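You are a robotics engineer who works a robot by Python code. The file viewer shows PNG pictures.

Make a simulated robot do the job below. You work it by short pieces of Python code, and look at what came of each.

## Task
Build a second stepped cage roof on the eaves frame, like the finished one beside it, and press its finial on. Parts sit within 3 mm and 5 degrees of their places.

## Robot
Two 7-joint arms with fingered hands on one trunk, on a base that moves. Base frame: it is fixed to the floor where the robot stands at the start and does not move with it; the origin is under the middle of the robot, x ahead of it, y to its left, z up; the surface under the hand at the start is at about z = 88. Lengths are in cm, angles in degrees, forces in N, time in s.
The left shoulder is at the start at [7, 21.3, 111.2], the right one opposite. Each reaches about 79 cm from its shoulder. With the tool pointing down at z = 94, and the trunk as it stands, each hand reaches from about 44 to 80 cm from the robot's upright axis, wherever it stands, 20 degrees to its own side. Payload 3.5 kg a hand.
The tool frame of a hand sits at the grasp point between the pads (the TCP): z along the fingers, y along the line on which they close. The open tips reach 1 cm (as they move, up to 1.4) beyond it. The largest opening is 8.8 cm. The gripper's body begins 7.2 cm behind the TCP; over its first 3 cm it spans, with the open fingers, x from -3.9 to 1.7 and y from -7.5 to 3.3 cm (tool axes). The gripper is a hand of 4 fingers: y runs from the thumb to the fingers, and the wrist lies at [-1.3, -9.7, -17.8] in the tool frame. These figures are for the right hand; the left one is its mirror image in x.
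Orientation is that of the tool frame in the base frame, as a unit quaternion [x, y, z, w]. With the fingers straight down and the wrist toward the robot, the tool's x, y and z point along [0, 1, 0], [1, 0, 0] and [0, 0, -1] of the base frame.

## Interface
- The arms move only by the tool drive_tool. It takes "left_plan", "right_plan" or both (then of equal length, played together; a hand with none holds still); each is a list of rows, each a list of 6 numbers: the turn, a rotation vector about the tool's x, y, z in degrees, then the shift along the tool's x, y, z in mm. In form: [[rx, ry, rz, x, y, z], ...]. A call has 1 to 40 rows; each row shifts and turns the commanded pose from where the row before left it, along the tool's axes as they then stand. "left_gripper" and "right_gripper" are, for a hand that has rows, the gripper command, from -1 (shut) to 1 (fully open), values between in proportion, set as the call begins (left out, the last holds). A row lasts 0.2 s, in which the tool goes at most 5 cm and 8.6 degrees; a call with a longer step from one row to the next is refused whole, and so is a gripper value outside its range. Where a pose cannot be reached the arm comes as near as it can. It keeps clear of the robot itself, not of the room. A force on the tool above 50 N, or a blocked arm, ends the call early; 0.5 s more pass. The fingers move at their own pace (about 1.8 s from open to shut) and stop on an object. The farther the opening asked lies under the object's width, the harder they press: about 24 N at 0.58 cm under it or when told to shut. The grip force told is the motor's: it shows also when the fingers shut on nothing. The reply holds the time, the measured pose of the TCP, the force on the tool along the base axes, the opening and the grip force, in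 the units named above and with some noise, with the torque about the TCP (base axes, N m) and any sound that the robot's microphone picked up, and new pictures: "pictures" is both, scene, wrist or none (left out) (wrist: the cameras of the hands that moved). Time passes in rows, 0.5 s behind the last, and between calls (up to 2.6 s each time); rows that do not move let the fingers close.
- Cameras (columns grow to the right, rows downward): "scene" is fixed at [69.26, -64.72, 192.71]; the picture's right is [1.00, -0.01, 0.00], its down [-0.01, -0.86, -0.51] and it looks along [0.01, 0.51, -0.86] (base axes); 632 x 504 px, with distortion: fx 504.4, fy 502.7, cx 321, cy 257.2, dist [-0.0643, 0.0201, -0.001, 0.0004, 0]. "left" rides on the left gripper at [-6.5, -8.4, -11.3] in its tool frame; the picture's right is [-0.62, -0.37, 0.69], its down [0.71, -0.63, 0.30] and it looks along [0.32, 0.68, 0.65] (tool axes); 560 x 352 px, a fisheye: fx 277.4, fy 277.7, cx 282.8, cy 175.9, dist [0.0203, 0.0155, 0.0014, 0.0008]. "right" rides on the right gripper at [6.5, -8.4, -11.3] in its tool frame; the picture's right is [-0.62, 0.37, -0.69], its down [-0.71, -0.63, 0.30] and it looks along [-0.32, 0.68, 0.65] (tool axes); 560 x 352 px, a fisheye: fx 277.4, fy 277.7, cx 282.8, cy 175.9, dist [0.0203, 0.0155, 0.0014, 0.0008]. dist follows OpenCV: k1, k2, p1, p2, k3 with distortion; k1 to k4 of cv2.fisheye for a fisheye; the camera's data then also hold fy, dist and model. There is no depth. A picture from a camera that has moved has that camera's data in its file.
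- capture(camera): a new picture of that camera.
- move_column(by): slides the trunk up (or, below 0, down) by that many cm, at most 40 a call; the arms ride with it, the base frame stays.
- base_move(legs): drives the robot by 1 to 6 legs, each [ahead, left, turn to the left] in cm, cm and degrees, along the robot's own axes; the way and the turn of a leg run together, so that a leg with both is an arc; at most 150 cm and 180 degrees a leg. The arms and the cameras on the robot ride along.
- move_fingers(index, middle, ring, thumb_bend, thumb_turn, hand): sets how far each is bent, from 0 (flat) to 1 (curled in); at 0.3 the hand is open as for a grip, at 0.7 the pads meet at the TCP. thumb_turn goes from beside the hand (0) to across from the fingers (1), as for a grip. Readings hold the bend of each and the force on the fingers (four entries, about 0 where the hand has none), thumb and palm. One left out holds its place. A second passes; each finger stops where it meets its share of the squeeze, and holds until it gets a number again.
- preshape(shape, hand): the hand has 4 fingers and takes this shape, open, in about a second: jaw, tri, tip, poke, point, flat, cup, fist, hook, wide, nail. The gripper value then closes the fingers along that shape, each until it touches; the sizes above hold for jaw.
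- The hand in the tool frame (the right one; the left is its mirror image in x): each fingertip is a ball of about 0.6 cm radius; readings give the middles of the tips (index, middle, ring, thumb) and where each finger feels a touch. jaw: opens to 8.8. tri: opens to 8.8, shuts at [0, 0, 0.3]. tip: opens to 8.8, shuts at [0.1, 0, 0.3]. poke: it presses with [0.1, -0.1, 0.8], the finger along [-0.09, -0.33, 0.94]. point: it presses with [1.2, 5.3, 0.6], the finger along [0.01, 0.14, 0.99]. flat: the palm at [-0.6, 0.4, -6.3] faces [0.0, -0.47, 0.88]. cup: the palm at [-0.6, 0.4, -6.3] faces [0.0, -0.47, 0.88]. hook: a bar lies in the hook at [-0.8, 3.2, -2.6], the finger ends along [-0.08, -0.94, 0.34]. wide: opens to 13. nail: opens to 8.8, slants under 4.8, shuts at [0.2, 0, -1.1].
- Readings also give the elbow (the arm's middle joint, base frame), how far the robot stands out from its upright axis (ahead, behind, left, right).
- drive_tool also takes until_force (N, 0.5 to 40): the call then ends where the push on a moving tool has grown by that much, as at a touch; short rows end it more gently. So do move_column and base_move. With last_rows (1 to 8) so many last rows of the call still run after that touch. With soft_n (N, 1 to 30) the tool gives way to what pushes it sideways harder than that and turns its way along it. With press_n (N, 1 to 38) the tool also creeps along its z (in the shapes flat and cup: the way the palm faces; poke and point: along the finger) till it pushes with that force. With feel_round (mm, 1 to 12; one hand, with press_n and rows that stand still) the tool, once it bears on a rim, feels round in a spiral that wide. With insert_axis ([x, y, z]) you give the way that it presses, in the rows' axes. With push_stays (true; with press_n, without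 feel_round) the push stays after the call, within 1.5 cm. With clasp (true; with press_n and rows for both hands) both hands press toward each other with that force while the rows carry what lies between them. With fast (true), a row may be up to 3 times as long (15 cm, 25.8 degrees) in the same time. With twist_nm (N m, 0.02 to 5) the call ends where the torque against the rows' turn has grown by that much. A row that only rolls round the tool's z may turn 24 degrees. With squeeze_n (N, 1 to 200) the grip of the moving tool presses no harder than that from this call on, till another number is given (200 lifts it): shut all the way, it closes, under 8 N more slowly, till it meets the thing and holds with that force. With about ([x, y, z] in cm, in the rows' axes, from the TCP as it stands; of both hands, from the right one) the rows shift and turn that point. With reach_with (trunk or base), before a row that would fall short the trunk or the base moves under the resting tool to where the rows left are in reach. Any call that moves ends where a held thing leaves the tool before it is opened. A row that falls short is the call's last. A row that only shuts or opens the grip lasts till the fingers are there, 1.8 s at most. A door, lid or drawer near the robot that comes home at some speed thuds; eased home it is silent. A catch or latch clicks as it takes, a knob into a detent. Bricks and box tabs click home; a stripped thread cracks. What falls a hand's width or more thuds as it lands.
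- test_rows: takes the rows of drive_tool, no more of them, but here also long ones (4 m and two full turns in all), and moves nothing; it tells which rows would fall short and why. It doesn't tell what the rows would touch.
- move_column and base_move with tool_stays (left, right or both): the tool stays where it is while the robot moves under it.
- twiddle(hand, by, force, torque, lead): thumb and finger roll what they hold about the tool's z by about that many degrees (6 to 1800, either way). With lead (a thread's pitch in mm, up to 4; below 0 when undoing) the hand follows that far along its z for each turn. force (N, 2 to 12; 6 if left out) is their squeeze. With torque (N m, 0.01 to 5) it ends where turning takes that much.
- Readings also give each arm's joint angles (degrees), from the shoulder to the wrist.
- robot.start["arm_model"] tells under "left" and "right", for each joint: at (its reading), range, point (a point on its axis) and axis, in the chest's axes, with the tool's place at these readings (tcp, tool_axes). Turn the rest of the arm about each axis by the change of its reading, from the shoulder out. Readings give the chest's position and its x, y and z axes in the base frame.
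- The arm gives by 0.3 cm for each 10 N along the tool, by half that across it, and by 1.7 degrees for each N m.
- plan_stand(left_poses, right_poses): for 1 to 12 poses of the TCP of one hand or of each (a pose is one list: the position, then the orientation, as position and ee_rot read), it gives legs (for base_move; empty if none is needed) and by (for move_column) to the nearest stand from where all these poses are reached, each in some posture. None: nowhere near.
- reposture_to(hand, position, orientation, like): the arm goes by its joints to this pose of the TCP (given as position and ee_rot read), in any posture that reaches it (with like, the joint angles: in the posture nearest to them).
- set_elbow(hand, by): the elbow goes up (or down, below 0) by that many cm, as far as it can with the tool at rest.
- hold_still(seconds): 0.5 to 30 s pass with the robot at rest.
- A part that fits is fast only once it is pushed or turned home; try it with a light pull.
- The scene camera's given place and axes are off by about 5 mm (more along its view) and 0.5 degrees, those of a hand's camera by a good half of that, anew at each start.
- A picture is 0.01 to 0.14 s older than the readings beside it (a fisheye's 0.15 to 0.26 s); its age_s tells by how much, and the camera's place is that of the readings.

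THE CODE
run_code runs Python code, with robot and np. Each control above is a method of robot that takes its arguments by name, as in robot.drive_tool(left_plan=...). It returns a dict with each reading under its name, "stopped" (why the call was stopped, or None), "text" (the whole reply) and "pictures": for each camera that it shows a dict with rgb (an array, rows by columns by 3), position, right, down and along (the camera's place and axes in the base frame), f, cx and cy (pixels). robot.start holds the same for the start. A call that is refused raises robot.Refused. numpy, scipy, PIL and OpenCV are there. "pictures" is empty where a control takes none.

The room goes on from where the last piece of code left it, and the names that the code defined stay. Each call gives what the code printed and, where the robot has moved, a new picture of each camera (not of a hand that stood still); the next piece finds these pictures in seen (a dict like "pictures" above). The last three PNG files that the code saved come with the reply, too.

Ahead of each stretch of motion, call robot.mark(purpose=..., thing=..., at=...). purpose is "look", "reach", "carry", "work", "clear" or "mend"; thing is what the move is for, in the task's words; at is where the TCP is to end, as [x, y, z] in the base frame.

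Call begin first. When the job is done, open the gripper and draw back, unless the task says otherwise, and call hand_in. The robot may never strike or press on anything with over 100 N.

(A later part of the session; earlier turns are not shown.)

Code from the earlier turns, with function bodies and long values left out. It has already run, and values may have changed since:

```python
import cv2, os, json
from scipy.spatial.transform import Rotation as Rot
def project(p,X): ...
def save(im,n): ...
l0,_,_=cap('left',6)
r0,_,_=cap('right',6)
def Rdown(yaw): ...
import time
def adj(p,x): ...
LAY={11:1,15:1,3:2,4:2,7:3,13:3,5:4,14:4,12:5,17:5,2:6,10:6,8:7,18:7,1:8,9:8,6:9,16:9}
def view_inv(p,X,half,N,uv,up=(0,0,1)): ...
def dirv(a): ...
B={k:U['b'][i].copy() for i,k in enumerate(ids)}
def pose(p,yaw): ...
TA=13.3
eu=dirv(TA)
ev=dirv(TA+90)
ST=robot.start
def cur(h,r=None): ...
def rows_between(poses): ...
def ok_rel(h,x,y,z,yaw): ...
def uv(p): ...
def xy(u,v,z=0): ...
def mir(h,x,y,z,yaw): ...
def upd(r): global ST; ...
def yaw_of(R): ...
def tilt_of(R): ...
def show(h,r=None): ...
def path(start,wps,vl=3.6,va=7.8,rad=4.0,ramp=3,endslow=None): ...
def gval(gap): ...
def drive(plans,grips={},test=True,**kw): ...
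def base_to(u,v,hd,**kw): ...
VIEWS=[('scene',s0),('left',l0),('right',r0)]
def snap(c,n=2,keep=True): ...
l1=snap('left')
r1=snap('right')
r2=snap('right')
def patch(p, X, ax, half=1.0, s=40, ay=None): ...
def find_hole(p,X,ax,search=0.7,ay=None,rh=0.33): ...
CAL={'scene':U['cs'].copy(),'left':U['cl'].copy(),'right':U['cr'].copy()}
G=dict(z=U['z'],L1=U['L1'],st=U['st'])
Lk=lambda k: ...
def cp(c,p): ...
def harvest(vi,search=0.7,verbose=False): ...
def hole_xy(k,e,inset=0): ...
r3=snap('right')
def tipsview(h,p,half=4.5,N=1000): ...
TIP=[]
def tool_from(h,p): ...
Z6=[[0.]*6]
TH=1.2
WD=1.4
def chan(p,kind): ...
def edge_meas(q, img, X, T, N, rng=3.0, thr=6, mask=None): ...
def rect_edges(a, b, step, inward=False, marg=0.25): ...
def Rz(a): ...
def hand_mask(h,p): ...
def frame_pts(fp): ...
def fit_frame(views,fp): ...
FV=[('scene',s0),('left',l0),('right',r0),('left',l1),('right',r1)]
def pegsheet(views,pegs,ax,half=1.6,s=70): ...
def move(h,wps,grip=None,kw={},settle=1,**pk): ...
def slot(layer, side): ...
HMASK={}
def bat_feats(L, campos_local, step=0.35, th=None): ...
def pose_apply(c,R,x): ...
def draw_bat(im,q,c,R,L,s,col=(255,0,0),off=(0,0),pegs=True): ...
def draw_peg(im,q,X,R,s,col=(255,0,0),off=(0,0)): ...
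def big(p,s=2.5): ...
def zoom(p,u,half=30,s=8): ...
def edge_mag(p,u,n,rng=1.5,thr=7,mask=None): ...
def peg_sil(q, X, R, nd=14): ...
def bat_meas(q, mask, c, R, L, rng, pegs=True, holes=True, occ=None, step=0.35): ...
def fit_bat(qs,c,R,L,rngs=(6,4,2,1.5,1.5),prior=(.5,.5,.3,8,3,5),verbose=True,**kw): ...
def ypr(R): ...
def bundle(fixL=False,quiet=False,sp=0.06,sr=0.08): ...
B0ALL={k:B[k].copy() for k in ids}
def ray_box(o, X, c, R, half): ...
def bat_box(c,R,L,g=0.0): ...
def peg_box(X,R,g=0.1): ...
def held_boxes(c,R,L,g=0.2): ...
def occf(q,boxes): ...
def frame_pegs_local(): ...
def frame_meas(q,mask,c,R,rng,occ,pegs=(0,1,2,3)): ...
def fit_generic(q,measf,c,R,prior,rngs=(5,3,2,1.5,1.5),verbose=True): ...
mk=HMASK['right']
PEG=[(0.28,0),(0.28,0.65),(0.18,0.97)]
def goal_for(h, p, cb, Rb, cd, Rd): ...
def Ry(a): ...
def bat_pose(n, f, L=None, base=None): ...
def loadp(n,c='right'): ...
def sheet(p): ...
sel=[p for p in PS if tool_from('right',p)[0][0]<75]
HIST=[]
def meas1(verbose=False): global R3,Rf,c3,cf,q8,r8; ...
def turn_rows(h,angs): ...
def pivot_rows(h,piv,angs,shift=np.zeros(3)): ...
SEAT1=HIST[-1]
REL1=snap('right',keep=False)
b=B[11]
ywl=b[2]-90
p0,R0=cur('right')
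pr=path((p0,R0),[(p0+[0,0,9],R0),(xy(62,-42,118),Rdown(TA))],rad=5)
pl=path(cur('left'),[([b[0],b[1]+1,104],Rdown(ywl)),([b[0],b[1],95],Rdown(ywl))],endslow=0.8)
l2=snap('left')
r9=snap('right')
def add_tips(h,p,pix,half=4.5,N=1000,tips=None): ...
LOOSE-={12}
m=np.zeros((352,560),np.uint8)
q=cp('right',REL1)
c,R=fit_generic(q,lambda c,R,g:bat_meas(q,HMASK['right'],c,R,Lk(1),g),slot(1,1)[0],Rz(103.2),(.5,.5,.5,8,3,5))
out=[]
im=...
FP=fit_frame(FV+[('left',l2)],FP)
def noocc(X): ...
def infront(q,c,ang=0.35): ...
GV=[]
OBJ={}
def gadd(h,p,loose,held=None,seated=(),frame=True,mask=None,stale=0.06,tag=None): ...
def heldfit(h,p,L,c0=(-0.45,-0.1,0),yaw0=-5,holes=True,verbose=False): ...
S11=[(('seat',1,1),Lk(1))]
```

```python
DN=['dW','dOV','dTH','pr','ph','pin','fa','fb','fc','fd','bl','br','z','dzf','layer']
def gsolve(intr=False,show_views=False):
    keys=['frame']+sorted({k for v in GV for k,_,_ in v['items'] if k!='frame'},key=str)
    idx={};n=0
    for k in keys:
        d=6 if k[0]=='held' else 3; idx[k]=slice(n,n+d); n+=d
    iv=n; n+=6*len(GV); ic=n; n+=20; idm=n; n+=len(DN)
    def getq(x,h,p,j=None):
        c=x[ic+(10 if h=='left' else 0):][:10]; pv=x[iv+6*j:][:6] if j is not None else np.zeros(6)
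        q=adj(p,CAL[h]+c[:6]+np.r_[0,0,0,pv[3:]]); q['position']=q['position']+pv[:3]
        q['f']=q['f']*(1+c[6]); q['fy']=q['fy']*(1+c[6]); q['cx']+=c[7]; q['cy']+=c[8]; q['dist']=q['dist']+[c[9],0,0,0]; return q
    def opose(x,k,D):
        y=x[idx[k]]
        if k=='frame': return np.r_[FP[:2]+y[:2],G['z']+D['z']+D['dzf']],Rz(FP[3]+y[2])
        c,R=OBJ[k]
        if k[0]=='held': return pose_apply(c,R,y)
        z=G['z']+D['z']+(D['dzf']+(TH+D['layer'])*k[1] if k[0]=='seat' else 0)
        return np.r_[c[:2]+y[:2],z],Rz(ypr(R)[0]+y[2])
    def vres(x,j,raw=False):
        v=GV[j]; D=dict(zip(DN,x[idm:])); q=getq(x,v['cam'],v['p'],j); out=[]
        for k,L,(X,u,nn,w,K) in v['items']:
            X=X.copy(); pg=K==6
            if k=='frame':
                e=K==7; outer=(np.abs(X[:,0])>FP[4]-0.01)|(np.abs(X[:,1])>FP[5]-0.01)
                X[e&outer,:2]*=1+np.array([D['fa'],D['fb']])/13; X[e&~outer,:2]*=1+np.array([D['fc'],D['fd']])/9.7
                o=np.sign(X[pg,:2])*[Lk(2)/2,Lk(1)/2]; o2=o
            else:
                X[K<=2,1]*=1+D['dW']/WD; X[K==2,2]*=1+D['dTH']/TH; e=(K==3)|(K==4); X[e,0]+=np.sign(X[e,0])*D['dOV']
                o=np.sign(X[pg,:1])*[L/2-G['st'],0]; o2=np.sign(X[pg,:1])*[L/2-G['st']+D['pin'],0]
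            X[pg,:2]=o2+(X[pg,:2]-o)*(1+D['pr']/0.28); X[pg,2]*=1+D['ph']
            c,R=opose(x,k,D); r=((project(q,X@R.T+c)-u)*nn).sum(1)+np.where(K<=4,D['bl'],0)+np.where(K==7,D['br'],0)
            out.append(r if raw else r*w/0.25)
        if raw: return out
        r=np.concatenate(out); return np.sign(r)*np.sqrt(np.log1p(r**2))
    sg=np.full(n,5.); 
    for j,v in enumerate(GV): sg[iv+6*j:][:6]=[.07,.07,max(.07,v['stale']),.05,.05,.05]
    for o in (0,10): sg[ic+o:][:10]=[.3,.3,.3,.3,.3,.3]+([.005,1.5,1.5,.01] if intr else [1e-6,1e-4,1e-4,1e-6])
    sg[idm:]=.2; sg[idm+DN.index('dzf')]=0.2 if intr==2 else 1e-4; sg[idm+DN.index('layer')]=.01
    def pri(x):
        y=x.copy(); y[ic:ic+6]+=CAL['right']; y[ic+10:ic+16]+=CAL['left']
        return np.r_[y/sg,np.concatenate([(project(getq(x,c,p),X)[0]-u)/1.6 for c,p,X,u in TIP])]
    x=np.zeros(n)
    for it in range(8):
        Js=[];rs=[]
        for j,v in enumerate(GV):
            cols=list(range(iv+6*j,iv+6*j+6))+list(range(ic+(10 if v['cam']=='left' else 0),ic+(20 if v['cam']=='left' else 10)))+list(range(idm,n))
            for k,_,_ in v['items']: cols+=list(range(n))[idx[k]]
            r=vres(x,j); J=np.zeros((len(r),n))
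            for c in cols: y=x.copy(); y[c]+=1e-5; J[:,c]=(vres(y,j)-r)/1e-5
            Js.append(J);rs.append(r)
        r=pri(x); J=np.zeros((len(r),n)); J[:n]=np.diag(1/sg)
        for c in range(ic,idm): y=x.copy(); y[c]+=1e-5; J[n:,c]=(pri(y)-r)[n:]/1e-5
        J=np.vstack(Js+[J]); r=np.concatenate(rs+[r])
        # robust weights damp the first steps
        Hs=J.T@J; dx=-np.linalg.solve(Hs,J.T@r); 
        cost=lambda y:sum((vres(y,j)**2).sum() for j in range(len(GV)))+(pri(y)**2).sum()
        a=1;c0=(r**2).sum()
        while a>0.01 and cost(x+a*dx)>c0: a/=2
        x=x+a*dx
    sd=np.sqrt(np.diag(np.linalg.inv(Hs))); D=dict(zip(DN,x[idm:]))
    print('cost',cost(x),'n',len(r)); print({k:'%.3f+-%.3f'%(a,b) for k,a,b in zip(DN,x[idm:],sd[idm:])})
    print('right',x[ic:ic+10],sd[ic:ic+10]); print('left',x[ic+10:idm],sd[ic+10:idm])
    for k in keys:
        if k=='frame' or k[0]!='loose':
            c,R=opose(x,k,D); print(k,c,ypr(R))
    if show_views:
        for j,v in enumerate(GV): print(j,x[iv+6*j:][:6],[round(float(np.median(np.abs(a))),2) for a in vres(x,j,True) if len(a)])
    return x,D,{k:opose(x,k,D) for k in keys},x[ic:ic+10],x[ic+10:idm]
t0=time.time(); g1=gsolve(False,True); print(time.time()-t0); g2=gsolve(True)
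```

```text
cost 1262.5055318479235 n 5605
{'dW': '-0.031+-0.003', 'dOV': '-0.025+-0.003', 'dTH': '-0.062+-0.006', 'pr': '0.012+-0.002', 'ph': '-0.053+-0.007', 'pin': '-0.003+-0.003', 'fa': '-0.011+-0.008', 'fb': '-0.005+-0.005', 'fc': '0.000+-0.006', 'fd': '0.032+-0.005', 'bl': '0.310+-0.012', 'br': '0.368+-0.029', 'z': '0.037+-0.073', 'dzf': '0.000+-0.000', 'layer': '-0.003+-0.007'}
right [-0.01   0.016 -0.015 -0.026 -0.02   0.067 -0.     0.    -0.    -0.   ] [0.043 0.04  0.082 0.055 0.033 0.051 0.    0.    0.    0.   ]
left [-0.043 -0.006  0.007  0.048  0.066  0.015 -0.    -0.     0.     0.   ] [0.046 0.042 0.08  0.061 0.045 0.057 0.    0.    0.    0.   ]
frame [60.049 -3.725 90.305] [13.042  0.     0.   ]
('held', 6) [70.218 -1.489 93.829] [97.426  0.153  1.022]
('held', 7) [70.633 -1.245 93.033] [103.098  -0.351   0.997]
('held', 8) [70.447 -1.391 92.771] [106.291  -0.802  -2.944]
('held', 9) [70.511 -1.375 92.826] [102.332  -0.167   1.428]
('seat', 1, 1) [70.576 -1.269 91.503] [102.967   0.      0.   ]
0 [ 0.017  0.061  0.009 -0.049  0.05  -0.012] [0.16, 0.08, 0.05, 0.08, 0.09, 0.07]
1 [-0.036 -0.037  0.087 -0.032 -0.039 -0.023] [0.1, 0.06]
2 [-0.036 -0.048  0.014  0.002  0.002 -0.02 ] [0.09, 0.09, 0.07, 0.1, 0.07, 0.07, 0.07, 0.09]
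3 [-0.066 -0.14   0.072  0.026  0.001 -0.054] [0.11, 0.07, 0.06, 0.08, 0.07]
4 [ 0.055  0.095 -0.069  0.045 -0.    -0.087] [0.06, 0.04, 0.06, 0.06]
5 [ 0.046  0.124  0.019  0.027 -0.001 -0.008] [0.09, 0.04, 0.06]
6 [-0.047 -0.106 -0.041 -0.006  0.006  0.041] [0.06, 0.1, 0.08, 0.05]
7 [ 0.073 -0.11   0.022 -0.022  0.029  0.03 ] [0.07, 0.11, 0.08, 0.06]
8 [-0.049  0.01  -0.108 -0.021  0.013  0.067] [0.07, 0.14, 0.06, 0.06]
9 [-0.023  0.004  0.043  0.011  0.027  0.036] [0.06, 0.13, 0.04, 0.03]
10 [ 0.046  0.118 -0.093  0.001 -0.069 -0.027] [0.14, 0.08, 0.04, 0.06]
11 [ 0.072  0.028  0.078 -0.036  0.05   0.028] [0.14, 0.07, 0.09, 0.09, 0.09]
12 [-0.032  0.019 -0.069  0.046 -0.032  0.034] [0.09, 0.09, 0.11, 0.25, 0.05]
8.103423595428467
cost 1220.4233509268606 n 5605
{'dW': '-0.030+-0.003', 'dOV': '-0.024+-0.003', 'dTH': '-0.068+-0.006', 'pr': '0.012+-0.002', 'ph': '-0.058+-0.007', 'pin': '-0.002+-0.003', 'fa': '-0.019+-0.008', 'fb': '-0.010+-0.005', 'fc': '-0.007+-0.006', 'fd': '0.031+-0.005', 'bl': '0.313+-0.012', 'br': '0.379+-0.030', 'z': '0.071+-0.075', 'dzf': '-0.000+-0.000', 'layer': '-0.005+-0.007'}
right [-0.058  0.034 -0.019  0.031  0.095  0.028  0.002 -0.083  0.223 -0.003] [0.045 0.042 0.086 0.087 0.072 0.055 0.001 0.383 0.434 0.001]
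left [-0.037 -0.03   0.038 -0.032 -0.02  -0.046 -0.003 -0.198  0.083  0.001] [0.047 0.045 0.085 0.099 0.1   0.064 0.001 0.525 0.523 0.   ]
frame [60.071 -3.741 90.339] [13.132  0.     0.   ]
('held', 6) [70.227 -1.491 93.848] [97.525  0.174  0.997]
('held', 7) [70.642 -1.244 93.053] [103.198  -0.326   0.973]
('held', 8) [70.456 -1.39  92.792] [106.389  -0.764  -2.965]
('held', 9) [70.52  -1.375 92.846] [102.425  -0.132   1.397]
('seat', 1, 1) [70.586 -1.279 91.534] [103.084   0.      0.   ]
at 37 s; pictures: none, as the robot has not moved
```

```python
x,D,OP,cr_,cl_=g1
CAL['right']=CAL['right']+cr_[:6]; CAL['left']=CAL['left']+cl_[:6]
WD=1.4+D['dW']; OV=1.2+D['dOV']; THV=1.2+D['dTH']; k=1+D['pr']/0.28
PEG=[(r_*k,z*(1+D['ph'])) for r_,z in PEG]; PH=PEG[-1][1]; G['z']+=D['z']
FP=np.r_[OP['frame'][0],ypr(OP['frame'][1])[0],FP[4:]+[D['fa'],D['fb'],D['fc'],D['fd']]]; print(FP,PEG,G)
for k,(c,R) in OP.items():
    if k[0]=='loose': B[k[1]]=np.r_[c[:2],ypr(R)[0]]
_edge_meas=edge_meas; _bat_feats=bat_feats
def edge_meas(q,img,X,T,N,rng=3.0,thr=6,mask=None):
    ok,u,n,b=_edge_meas(q,img,X,T,N,rng,thr,mask)
    return ok,u-n*(0.37 if img is q.get('ch_red') else 0.31),n,b
def bat_feats(L,cam,step=0.35): return _bat_feats(L,cam,step,THV)
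for p in sel[:3]+sel[3:]+HIST:
    q=cp('right',p); c,R=heldfit('right',p,Lk(1),holes=p is not SEAT1); oc=occf(q,held_boxes(c,R,Lk(1)))
    cf,Rf=fit_generic(q,lambda c,R,g:frame_meas(q,mk,c,R,g,oc),FP[:3],Rz(FP[3]),(.2,.2,.15,.06,.06,.1),verbose=False)
    print(*[Rf.T@(c+R@[e*Lk(1)/2,0,-TH]-cf)-[Lk(2)/2,e*Lk(1)/2,PH] for e in (1,-1)],'roll %.1f'%ypr(R)[2],cf-FP[:3])
```

```text
[60.049 -3.725 90.305 13.042 13.068 13.07   9.709  9.713] [(np.float64(0.29188060217113576), np.float64(0.0)), (np.float64(0.29188060217113576), np.float64(0.6154966833541983)), (np.float64(0.18763752996715866), np.float64(0.918510435159342))] {'z': np.float64(90.30522872151272), 'L1': 23.399822433503957, 'st': 1.8000086930280417}
[ 0.743 -0.17   1.353] [-1.552 -0.057  1.422] roll 1.1 [0.045 0.09  0.059]
[0.042 0.035 0.67 ] [0.068 0.036 0.52 ] roll 1.0 [-0.077  0.103 -0.011]
[-0.581 -0.137  0.024] [ 0.261 -0.121 -0.032] roll 0.4 [-0.018  0.001  0.099]
[-0.736 -0.067  0.494] [ 0.584 -0.028  0.155] roll -2.9 [ 0.05  -0.034  0.132]
[ 0.038 -0.057  0.41 ] [-0.241 -0.055  0.351] roll 1.5 [ 0.015 -0.018 -0.026]
[ 0.036 -0.071  0.42 ] [-0.251 -0.07   0.346] roll 1.4 [ 0.027 -0.027 -0.023]
[0.294 0.083 0.123] [-0.438  0.095  0.268] roll 1.0 [-0.018  0.033  0.036]
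[-0.128 -0.079 -0.028] [-0.006 -0.078  0.098] roll 1.3 [0.034 0.081 0.013]
[-0.33  -0.034  0.033] [ 0.195 -0.028 -0.048] roll 2.0 [-0.117  0.06  -0.007]
[-0.334 -0.058 -0.027] [ 0.046 -0.055 -0.141] roll 1.3 [0.064 0.01  0.161]
[-0.014 -0.023 -0.429] [-0.01  -0.023 -0.597] roll 1.7 [-0.037  0.045 -0.138]
[-1.73  -1.254  1.324] [-1.649 -1.254  1.157] roll 14.1 [-0.045 -0.093  0.106]
at 37 s; pictures: none, as the robot has not moved
```

```python
FLIP=np.diag([1,-1,-1.])
def loosefit(h,p,k,verbose=True):
    q=cp(h,p); L=Lk(LAY[k])
    c,R=fit_generic(q,lambda c,R,g:bat_meas(q,HMASK[h],c,R,L,g),np.r_[B[k][:2],G['z']],Rz(B[k][2]),(.5,.5,.12,.15,.15,3),rngs=(8,5,3,2,1.5),verbose=verbose)
    print('loose',k,c,ypr(R),'was',B[k]); return c,R
def to_read(h,p,t_goal): return cur(h)[0]+(np.array(t_goal)-tool_from(h,p)[0])
c,R=loosefit('left',l2,11); yw=ypr(R)[0]-90
g=to_read('left',l2,c+[0,0,-0.1]-0.1*dirv(yw)-0.1*dirv(yw+90))
r=move('left',[(g+[0,0,1.5],Rdown(yw)),(g,Rdown(yw))],grip=gval(1.85),vl=1.2,endslow=0.25,ramp=2,rad=0.5,settle=0,kw=dict(until_force=4))
print(g,ST['left_fingertips'])
```

```text
k0:n46 0.05/0.06 k1:n65 0.07/0.07 k2:n41 -0.38/0.38 k3:n10 0.07/0.07 k4:n2 -1.77/1.77 k5:n4 0.03/0.07 k6:n25 -0.01/0.22
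   x [ 0.044 -0.008  0.071 -0.26   0.199 -0.071] sd [0.011 0.007 0.014 0.134 0.1   0.053]
loose 11 [65.705 13.959 90.376] [13.089  0.199 -0.26 ] was [65.661 13.957 13.161]
left t 39.3 p [65.55 14.06 90.91] uv [67.026 -1.397] yaw -76.67 tilt [-0.013  0.114] F [-0.9, 3.4, 1.5] T [-0.02, -0.03, 0.01] gap 1.8 grip 0.1 ff [0.0, 3.0, 0.1, 0.0, 0.0, 0.1] stop stopped in row 6 (left hand): the force on the tool changed by as much as was asked; the commanded pose now lies on the row's line, as far along as the tool got
[65.585 13.945 90.143] [[-0.72, 1.49, 0.31], [0.81, 1.3, 0.27], [2.11, -0.55, -4.69], [0.0, -1.69, 0.3]]
at 39 s; pictures: scene, left
```

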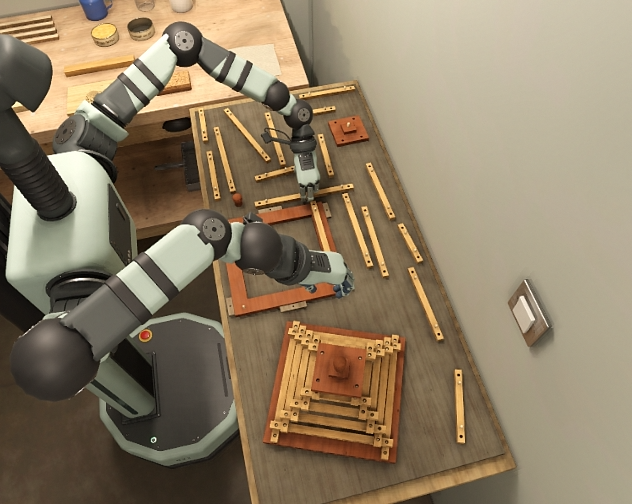

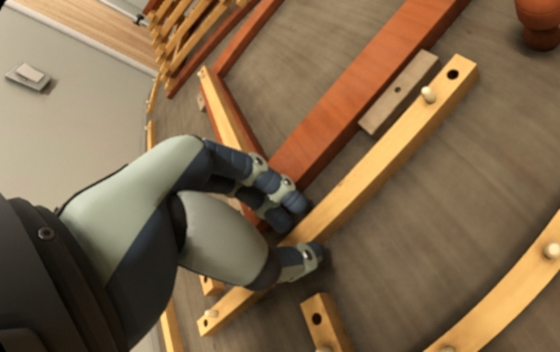

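```python
t,R=cur('left'); print(ST.get('left_touch'))
for a in ST.get('left_touch') or []:
    if a is not None and len(a)==3: X=t+R@np.array(a,float); print(uv(X),X[2])
print('placed batten end',uv(OP[('seat',1,1)][0]+OP[('seat',1,1)][1]@[12.88,0,0]))
```

```text
[None, [0.7, 3.4, -0.65], None, None]
[67.727 -4.796] 91.56217877631549
placed batten end [68.466 -4.592]
at 39 s; pictures: none, as the robot has not moved
```

```python
p0,R0=cur('left'); g2=g-1.0*eu+0.05*ev
r=move('left',[(np.r_[g2[:2],91.0],Rdown(yw)),(g2,Rdown(yw))],vl=0.45,ramp=1,rad=0.2,settle=1,kw=dict(until_force=4))
print(g2,ST.get('left_touch'))
if r['stopped'] is None:
    r=drive({'left':Z6*2},{'left':-1},squeeze_n=10)
    l3=snap('left',keep=False)
    c,R=heldfit('left',l3,Lk(1),c0=(1.1,0.1,-0.1),yaw0=0,verbose=True); t,Rt=tool_from('left',l3)
    print(Rt.T@(c-t),ypr((Rt@FLIP).T@R),ST['left_fingertips'],ST['left_touch'])
    im=big(l3); draw_bat(im,cp('left',l3),c,R,Lk(1),2.5); save(im,'a.png')
```

```text
left t 40.9 p [64.73 13.71 90.59] uv [66.148 -1.549] yaw -77.14 tilt [-0.127  0.101] F [0.3, 0.4, 0.3] T [-0.01, -0.01, 0.03] gap 1.85 grip 0.1 ff [0.1, 0.4, 0.0, 0.0, 0.1, 0.1] stop stopped in row 5 (left hand): the force on the tool changed by as much as was asked; the commanded pose now lies on the row's line, as far along as the tool got
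[64.601 13.764 90.143] [None, [0.77, 2.89, 0.21], None, None]
at 41 s; pictures: scene, left
```

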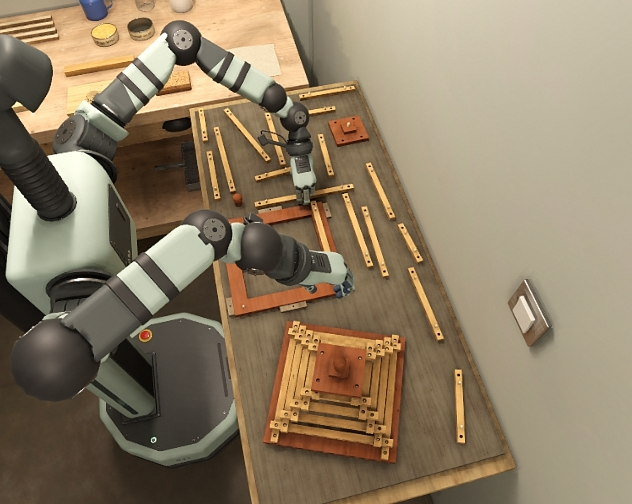

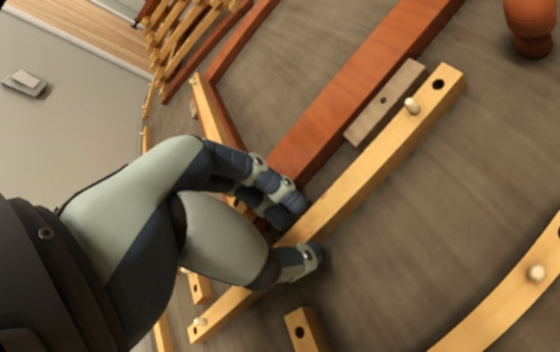

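```python
p0,R0=cur('left'); g3=np.r_[p0[:2],90.17]+0.55*ev
r=drive({'left':rows_between([(p0,R0),(p0+0.3*ev,R0),(p0+0.5*ev-[0,0,0.2],R0),(g3,R0)])+Z6},until_force=4)
print(g3,ST.get('left_touch'))
def inhand(h,p,c,R):
    t,Rt=tool_from(h,p); return Rt.T@(c-t),ypr((Rt@FLIP).T@R)
if ST['left_position'][2]<90.4:
    r=drive({'left':Z6*3},{'left':-1},squeeze_n=10)
    l3=snap('left',keep=False)
    c,R=heldfit('left',l3,Lk(1),c0=(1.1,0.1,-0.1),yaw0=0,verbose=True)
    print(inhand('left',l3,c,R),ST['left_fingertips'],ST['left_touch'])
    im=big(l3); draw_bat(im,cp('left',l3),c,R,Lk(1),2.5); save(im,'a.png')
```

```text
left t 41.9 p [64.54 14.09 90.34] uv [66.05  -1.135] yaw -77.14 tilt [0.114 0.013] F [-1.1, -0.3, 0.7] T [0.02, -0.01, 0.02] gap 1.87 grip 0.1 ff [0.0, 0.0, 0.0, 0.0, 0.3, 0.0] stop None
[64.603 14.245 90.17 ] None
left t 43.6 p [64.55 14.09 90.33] uv [66.06  -1.138] yaw -77.26 tilt [-0.114 -0.013] F [0.2, 0.1, 1.2] T [0.01, -0.02, 0.0] gap 0.88 grip 9.5 ff [5.5, 5.1, 0.0, 0.0, 10.2, 0.1] stop None
   k0:n37 -0.04/0.06 k1:n55 0.01/0.03 k2:n22 -0.41/0.41 k3:n10 0.05/0.05 k5:n4 0.02/0.02 k6:n26 0.10/0.20
   x [ 0.09   0.072 -0.074  0.536 -0.044 -1.405] sd [0.01  0.008 0.011 0.227 0.079 0.057]
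(array([ 1.19 ,  0.028, -0.026]), array([-1.405, -0.037,  0.536])) [[-0.82, 0.97, 0.36], [0.76, 1.06, 0.28], [2.1, -0.61, -5.22], [-0.06, -1.07, 0.25]] [[-0.68, 0.69, 0.37], [0.79, 0.67, 0.37], None, [0.09, -0.77, 0.11]]
at 44 s; pictures: scene, left, a.png
```

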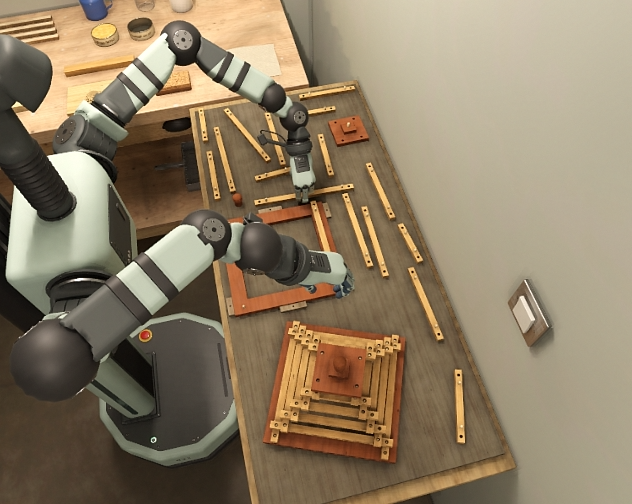

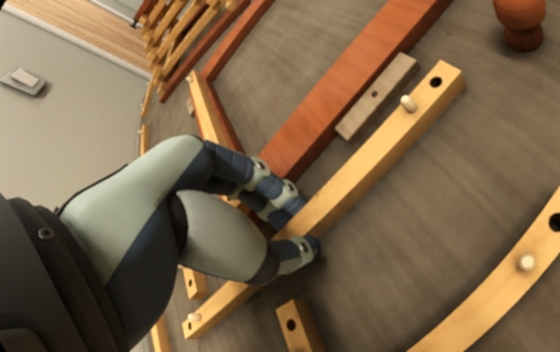

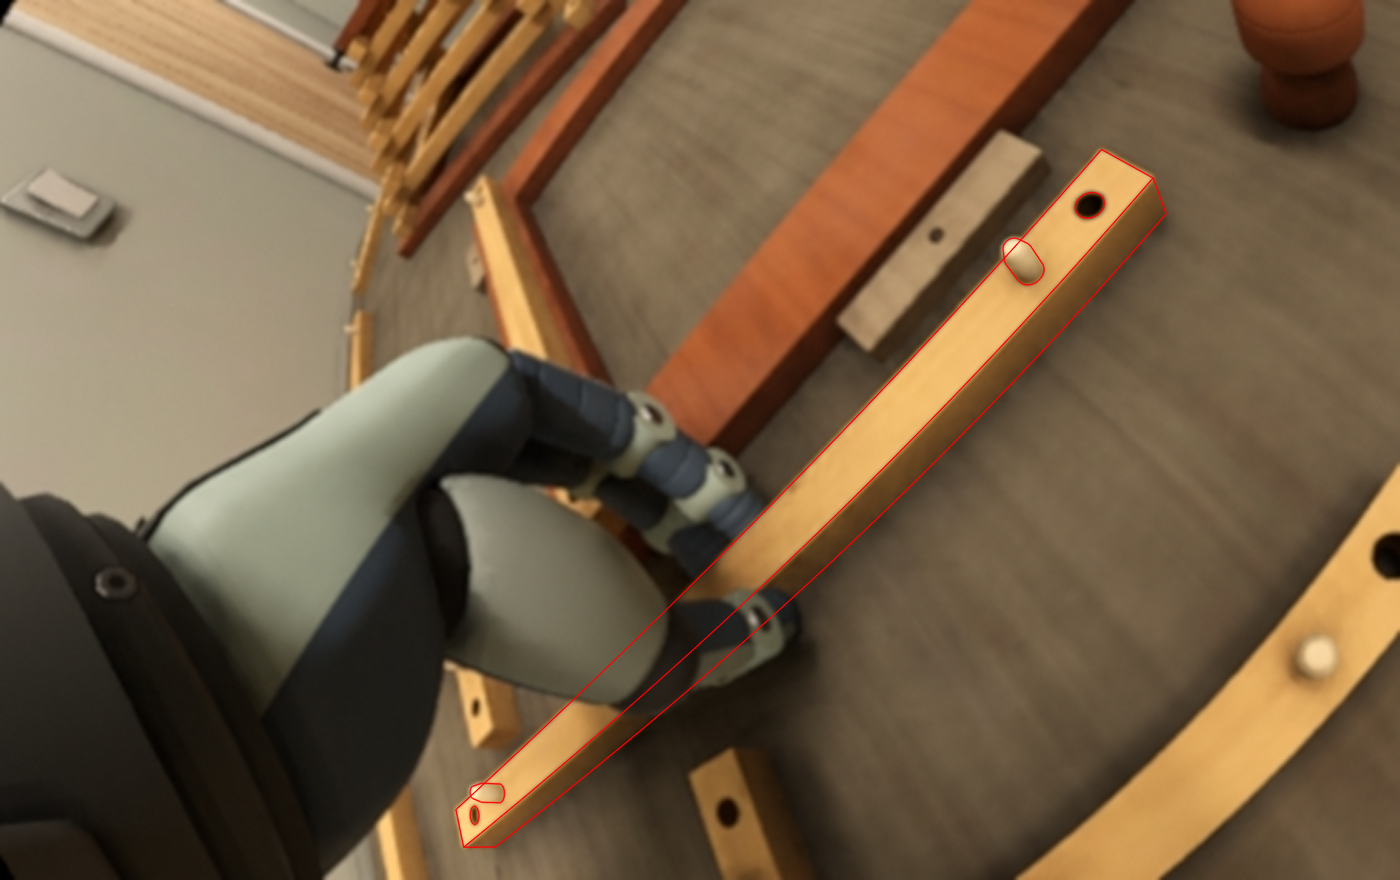

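```python
S,sa=slot(1,-1); ih,ia=inhand('left',l3,c,R); INH=(ih,ia)
def tool_for(S,sa,ih,ia,yaw_near):
    # tool pose that puts the held batten level at S along heading sa
    Rin=FLIP@Rot.from_euler('ZYX',ia,degrees=True).as_matrix()
    best=min((sa+k*180 for k in range(-3,3)),key=lambda a:abs(a-90-yaw_near))
    Rt=Rz(best)@Rin.T; return S-Rt@ih,Rt
tp,tR=tool_for(S,sa,ih,ia*[1,0,0],13)
robot.mark(purpose='carry',thing='second first-layer batten onto the near pegs',at=list(map(float,tp)))
p0,R0=cur('left'); back=uv(ST['robot x, y, heading'])[0]-8.2
r=move('left',[(p0+[0,0,7],R0),(tp+back*eu+[0,0,6],tR)],rad=3,settle=0)
r=base_to(8.2,-17.7,TA)
show('left'); print(tp)
```

```text
left t 47.3 p [56.06 -5.77 97.16] uv [ 53.229 -18.512] yaw 14.38 tilt [0.161 0.02 ] F [-0.2, -0.9, -0.8] T [-0.04, 0.02, -0.01] gap 0.81 grip 9.8 ff [5.2, 4.7, 0.0, 0.1, 9.9, 0.0] stop None
leg [-6.5  0.3  0.7] base [11.37, -15.47, 13.5] [  7.506 -17.671] None
left t 49.0 p [49.69 -6.66 97.26] uv [ 46.825 -17.913] yaw 14.70 tilt [-0.231 -0.111] F [-0.4, -0.4, -0.4] T [0.0, 0.02, -0.03] gap 0.8 grip 10.1 ff [5.0, 4.9, 0.1, 0.1, 9.8, 0.0] stop None
[49.798 -7.322 91.479]
at 49 s; pictures: scene, right, left
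```

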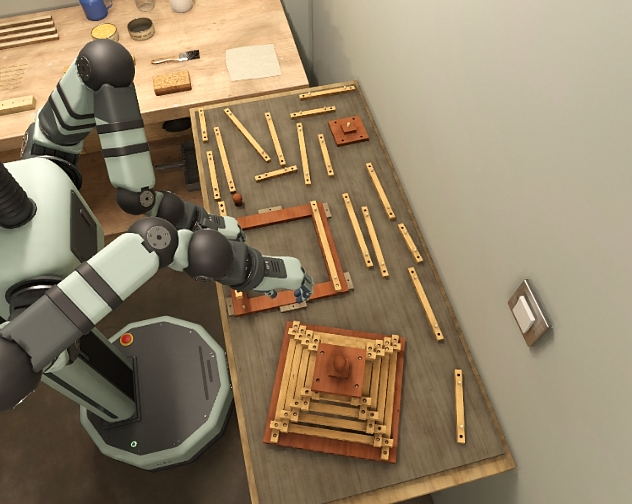

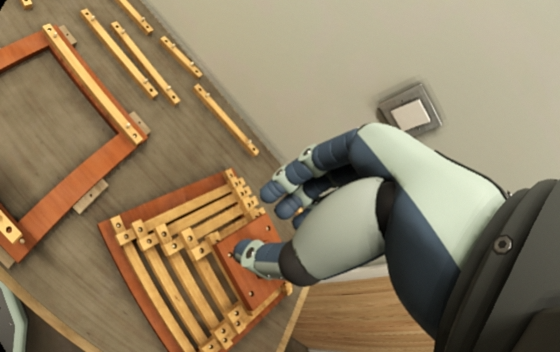

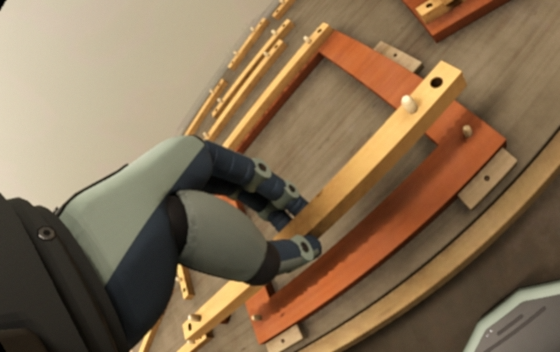

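```python
def slot_local(layer,side):
    a=0 if layer%2 else 90
    return side*Lk(layer+1)/2*dirv(a)+[0,0,TH*layer], Rz(a+90)
PLACED={(1,1):slot_local(1,1)}
def struct_boxes(c,R,g=0.0):
    bs=[]
    for (k,s),(cl,Rl) in PLACED.items():
        bs+=[bat_box(c+R@cl,R@Rl,Lk(k),g)]+[peg_box(c+R@(cl+Rl@[e*(Lk(k)/2-G['st']),0,0]),R,0.05) for e in (-1,1)]
    return bs
def covered(k,X):  # is the peg at local X on layer k already inside a batten?
    for (k2,s),(cl,Rl) in PLACED.items():
        if k2==k+1 and abs((Rl.T@(X-cl))[1])<0.5: return True
    return False
def struct_meas(q,mask,c,R,rng,held=()):
    top=max([k for k,s in PLACED]+[0]); hb=list(held); sb=struct_boxes(c,R)
    out=[]
    oc=occf(q,hb+struct_boxes(c,R,0.08))
    m=frame_meas(q,mask,c,R,rng,oc,[i for i,X in enumerate(frame_pegs_local()) if not covered(0,X)])
    m[3]=m[3]*(1 if top<3 else 0.5); out.append(m)
    for (k,s),(cl,Rl) in PLACED.items():
        if k<top-4: continue
        oth=[b for (kk,ss),i in zip(PLACED,range(0,len(sb),3)) if (kk,ss)!=(k,s) for b in sb[i:i+3]]
        oth=[(a,b,h+0.08) for a,b,h in oth]
        oc=occf(q,hb+oth); cw,Rw=c+R@cl,R@Rl
        X,u,n,w,K=bat_meas(q,mask,cw,Rw,Lk(k),rng,holes=False,occ=oc,step=0.45)
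        Xl=X@Rl.T+cl; d=Xl@R.T+c-q['position']; D=np.linalg.norm(d,axis=1)
        kp=~np.isin(K,(2,4))&(d@q['along']>0.35*D)&(-d[:,2]/D>0.33)
        for e in (-1,1):
            if covered(k,cl+Rl@[e*(Lk(k)/2-G['st']),0,0]): kp&=~((K==6)&(X[:,0]*e>0))
        w=w*(1 if k>=top-2 else 0.6)
        out.append([Xl[kp],u[kp],n[kp],w[kp],K[kp]])
    return [np.concatenate(a) for a in zip(*out)]
def structfit(h,p,held=(),verbose=False,c0=None):
    q=cp(h,p)
    return fit_generic(q,lambda c,R,g:struct_meas(q,HMASK[h],c,R,g,held),FP[:3] if c0 is None else c0,Rz(FP[3]),(.2,.2,.15,.06,.06,.12),rngs=(4,3,2,1.5,1.5),verbose=verbose)
CUR={}
def look(h=None,holes=True,pic=True,verbose=False,rngs=(9,6,4,2,1.5,1.5),p=None):
    h=h or CUR['h']; k,s=CUR['slot']; L=Lk(k)
    p=p or snap(h,keep=False); HIST.append(p); q=cp(h,p); t,Rt=tool_from(h,p); ih,ia=CUR['in']
    c,R=fit_generic(q,lambda c,R,g:bat_meas(q,HMASK[h],c,R,L,g,holes=holes),t+Rt@ih,Rt@FLIP@Rot.from_euler('ZYX',ia,degrees=True).as_matrix(),(.3,.3,.15,5,3,4),rngs=rngs,verbose=verbose)
    cf,Rf=structfit(h,p,held_boxes(c,R,L),verbose)
    cl,Rl=slot_local(k,s)
    if (Rf@Rl)[:,0]@R[:,0]<0: Rl=Rl@Rz(180)
    cs,Rs=cf+Rf@cl,Rf@Rl
    ends=[Rs.T@(c+R@[e*L/2,0,-TH]-cs)-[e*L/2,0,PH-TH] for e in (1,-1)]
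    CUR.update({'in':inhand(h,p,c,R),'p':p,'c':c,'R':R,'cf':cf,'Rf':Rf,'cs':cs,'Rs':Rs,'ends':ends})
    print('  in hand',*CUR['in'],'| ends(along,across,height) +',ends[0],'-',ends[1],'roll %.1f'%ypr(Rs.T@R)[2],'| roof off',cf-FP[:3])
    if pic:
        im=big(p); draw_bat(im,q,c,R,L,2.5)
        for e in (1,-1): draw_peg(im,q,cs+Rs@[e*L/2,0,-TH],Rs,2.5,(0,255,255))
        for (kk,ss),(a,b) in PLACED.items():
            if kk>=k-1: draw_bat(im,q,cf+Rf@a,Rf@b,Lk(kk),2.5,(0,255,0),pegs=False)
        save(im,'a.png')
def aim(a,b=None,roll=0):
    # tool goal that puts the + and - ends at offsets (along, across, height over the peg tips)
    b=a if b is None else b; L=Lk(CUR['slot'][0])
    A=np.array([L/2,0,PH-TH])+a; Bq=np.array([-L/2,0,PH-TH])+b
    x=(A-Bq)/np.linalg.norm(A-Bq); y=np.cross([0,0,1],x); y/=np.linalg.norm(y); R=np.stack([x,y,np.cross(x,y)],1)@Rot.from_euler('x',roll,degrees=True).as_matrix()
    return goal_for(CUR['h'],CUR['p'],CUR['c'],CUR['R'],CUR['cs']+CUR['Rs']@((A+Bq)/2+R[:,2]*TH),CUR['Rs']@R)
CUR.update({'h':'left','slot':(1,-1),'in':INH})
look(verbose=True)
```

```text
k0:n35 0.05/0.08 k1:n55 0.07/0.10 k2:n20 0.20/0.22 k3:n10 0.05/0.06 k5:n4 -0.01/0.06 k6:n27 -0.17/0.35
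   x [-0.013  0.056 -0.004  0.677 -0.171  0.208] sd [0.01  0.009 0.012 0.237 0.081 0.06 ]
   k0:n40 0.17/0.17 k1:n38 0.13/0.13 k3:n5 0.42/0.42 k6:n38 0.04/0.28 k7:n130 0.10/0.15
   x [ 0.506 -0.116 -0.006 -0.027  0.056 -0.017] sd [0.006 0.005 0.007 0.041 0.03  0.027]
  in hand [ 1.178 -0.028 -0.022] [-1.199 -0.211  1.213] | ends(along,across,height) + [0.689 0.559 5.129] - [0.691 0.25  5.095] roll 0.7 | roof off [ 0.519  0.002 -0.006]
at 49 s; pictures: a.png
```

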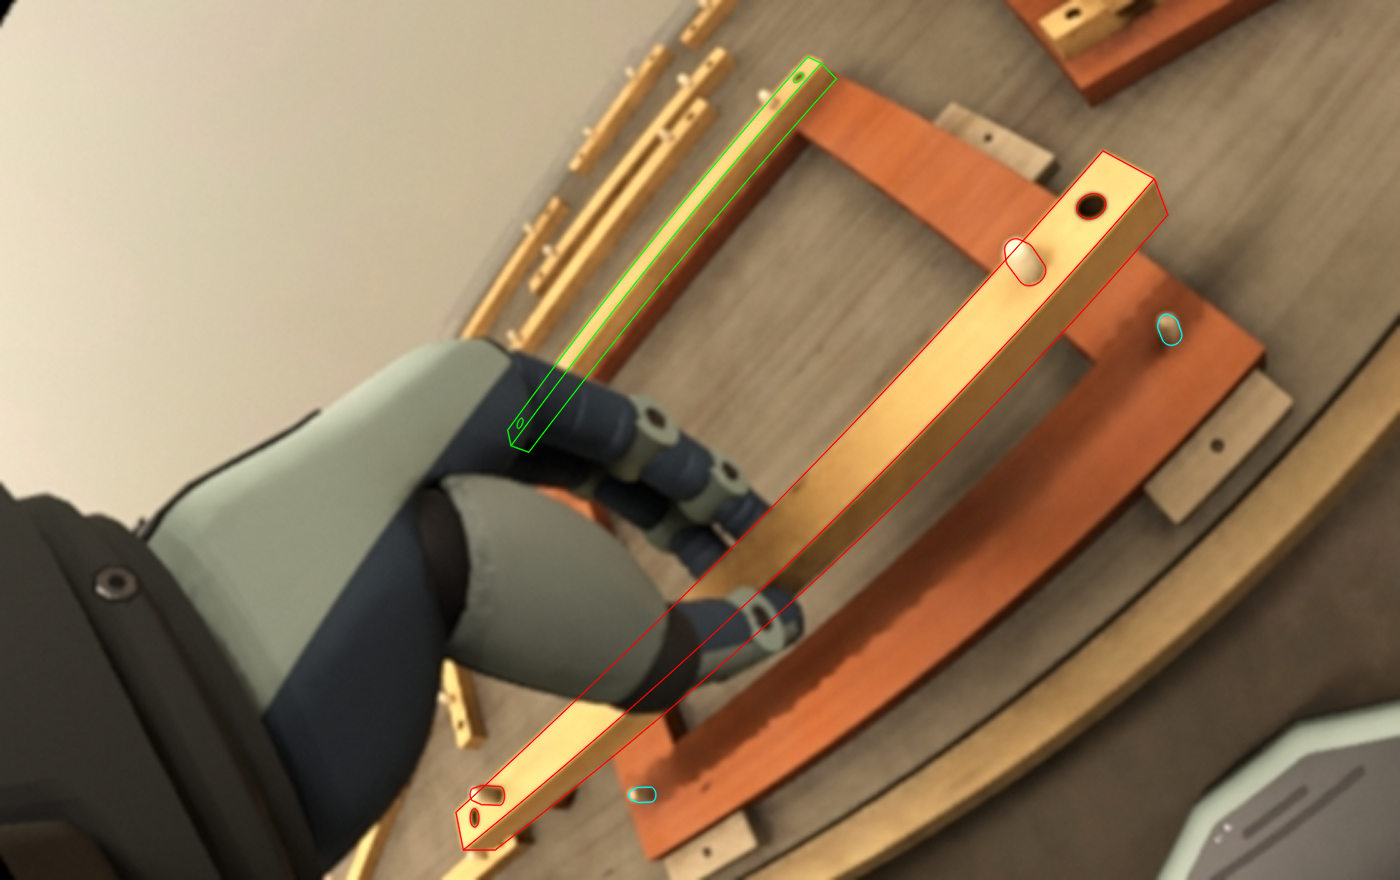

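```python
pr_=snap('right',keep=False); c_,R_=structfit('right',pr_); print('right cam roof off',c_-FP[:3])
gp,gR=aim([0,0,0.5])
r=move('left',[(gp,gR)],vl=1.5,endslow=0.3,ramp=2,settle=1)
look(verbose=True)
pr_=snap('right',keep=False); c_,R_=structfit('right',pr_); print('right cam roof off',c_-FP[:3])
```

```text
right cam roof off [ 0.376  0.11  -0.224]
left t 50.9 p [50.14 -7.27 92.53] uv [ 47.123 -18.61 ] yaw 13.97 tilt [-0.945 -0.279] F [0.1, 0.2, -0.3] T [0.01, 0.04, 0.03] gap 0.8 grip 10.3 ff [4.8, 4.9, 0.0, 0.0, 9.9, 0.0] stop None
   k0:n37 0.05/0.09 k1:n56 0.03/0.07 k2:n49 0.13/0.14 k3:n10 0.02/0.04 k4:n2 -1.01/1.01 k5:n4 -0.04/0.13 k6:n27 -0.19/0.32
   x [ 0.014  0.016  0.021  0.543  0.128 -0.051] sd [0.01  0.008 0.011 0.197 0.072 0.054]
   k0:n37 0.14/0.14 k1:n37 0.10/0.10 k3:n5 0.31/0.31 k6:n19 -0.26/0.33 k7:n108 0.11/0.16
   x [-0.01  -0.122  0.175 -0.072 -0.008 -0.137] sd [0.008 0.007 0.009 0.039 0.036 0.03 ]
  in hand [ 1.193 -0.044 -0.044] [-1.247 -0.082  1.756] | ends(along,across,height) + [ 0.009 -0.338  0.301] - [ 0.009 -0.24   0.349] roll 0.6 | roof off [ 0.018 -0.122  0.175]
right cam roof off [0.109 0.042 0.023]
at 51 s; pictures: scene, left, a.png
```

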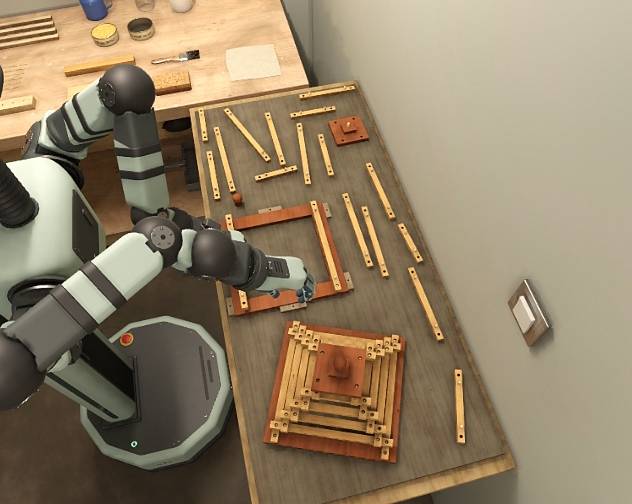

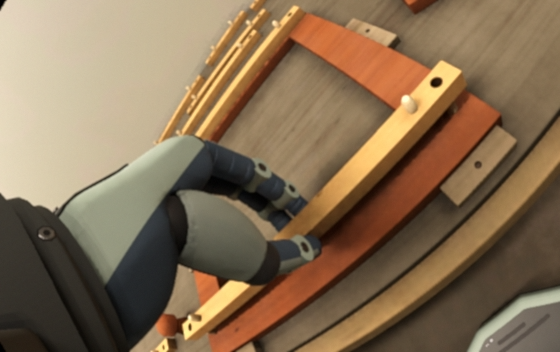

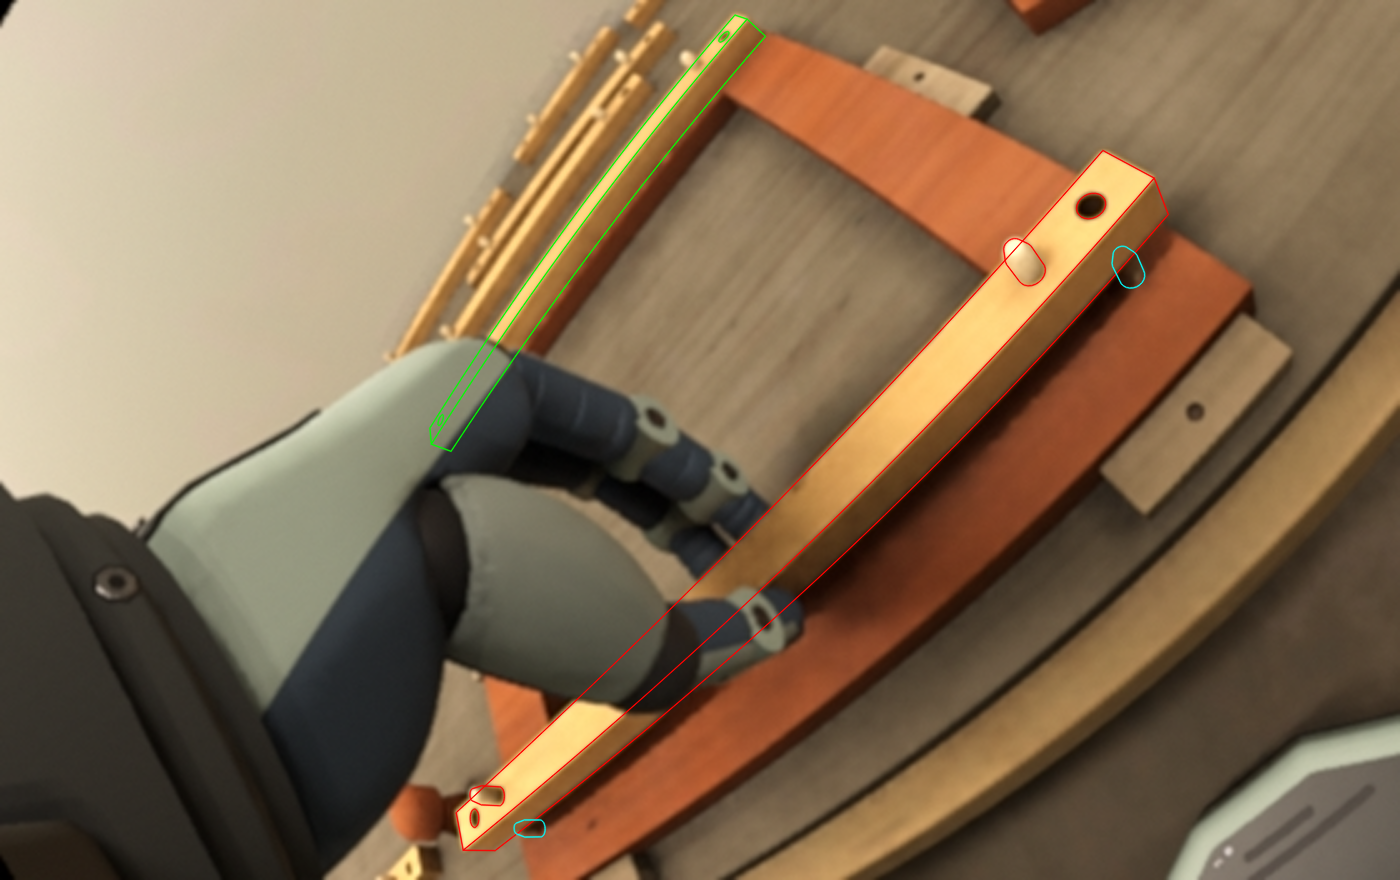

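```python
def step(goals,settle=2,**kw):
    h=CUR['h']; return drive({h:rows_between([cur(h)]+goals)+Z6*settle},**kw)
r=step([aim([0,0,0.18])]); look(pic=False)
```

```text
left t 51.9 p [49.91 -7.25 92.53] uv [ 46.903 -18.537] yaw 14.38 tilt [-1.648  0.119] F [-0.2, 0.8, -0.6] T [0.0, 0.02, 0.03] gap 0.8 grip 10.4 ff [4.8, 4.7, 0.1, 0.0, 9.4, 0.0] stop None
  in hand [ 1.206 -0.056 -0.06 ] [-1.3    0.022  1.402] | ends(along,across,height) + [ 0.018 -0.     0.269] - [ 0.018 -0.097  0.163] roll -0.3 | roof off [0.041 0.031 0.071]
at 52 s; pictures: scene
```

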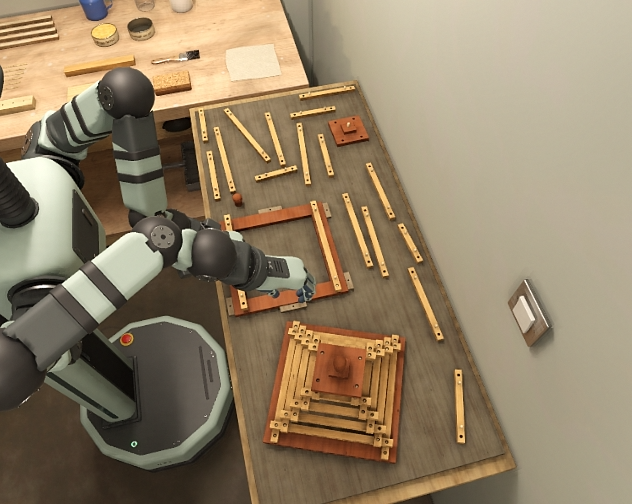

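```python
r=step([aim([0,0,z]) for z in (0.05,-0.15,-0.4,-0.7,-1.0,-1.15)],settle=1,until_force=3); look(pic=False,holes=False,rngs=(4,3,2,1.5))
```

```text
left t 53.7 p [49.9  -7.28 91.47] uv [ 46.887 -18.564] yaw 13.81 tilt [-1.287 -0.156] F [0.3, 0.0, -0.2] T [0.01, 0.01, -0.01] gap 0.72 grip 10.1 ff [4.9, 4.6, 0.0, 0.1, 9.8, 0.1] stop stopped in row 7 (left hand): the force on the tool changed by as much as was asked; the commanded pose now lies on the row's line, as far along as the tool got
  in hand [ 1.219 -0.096 -0.006] [-1.078 -0.004  0.209] | ends(along,across,height) + [-0.039 -0.066 -0.879] - [-0.039 -0.042 -0.81 ] roll -1.1 | roof off [-0.039 -0.095  0.15 ]
at 54 s; pictures: scene, left
```

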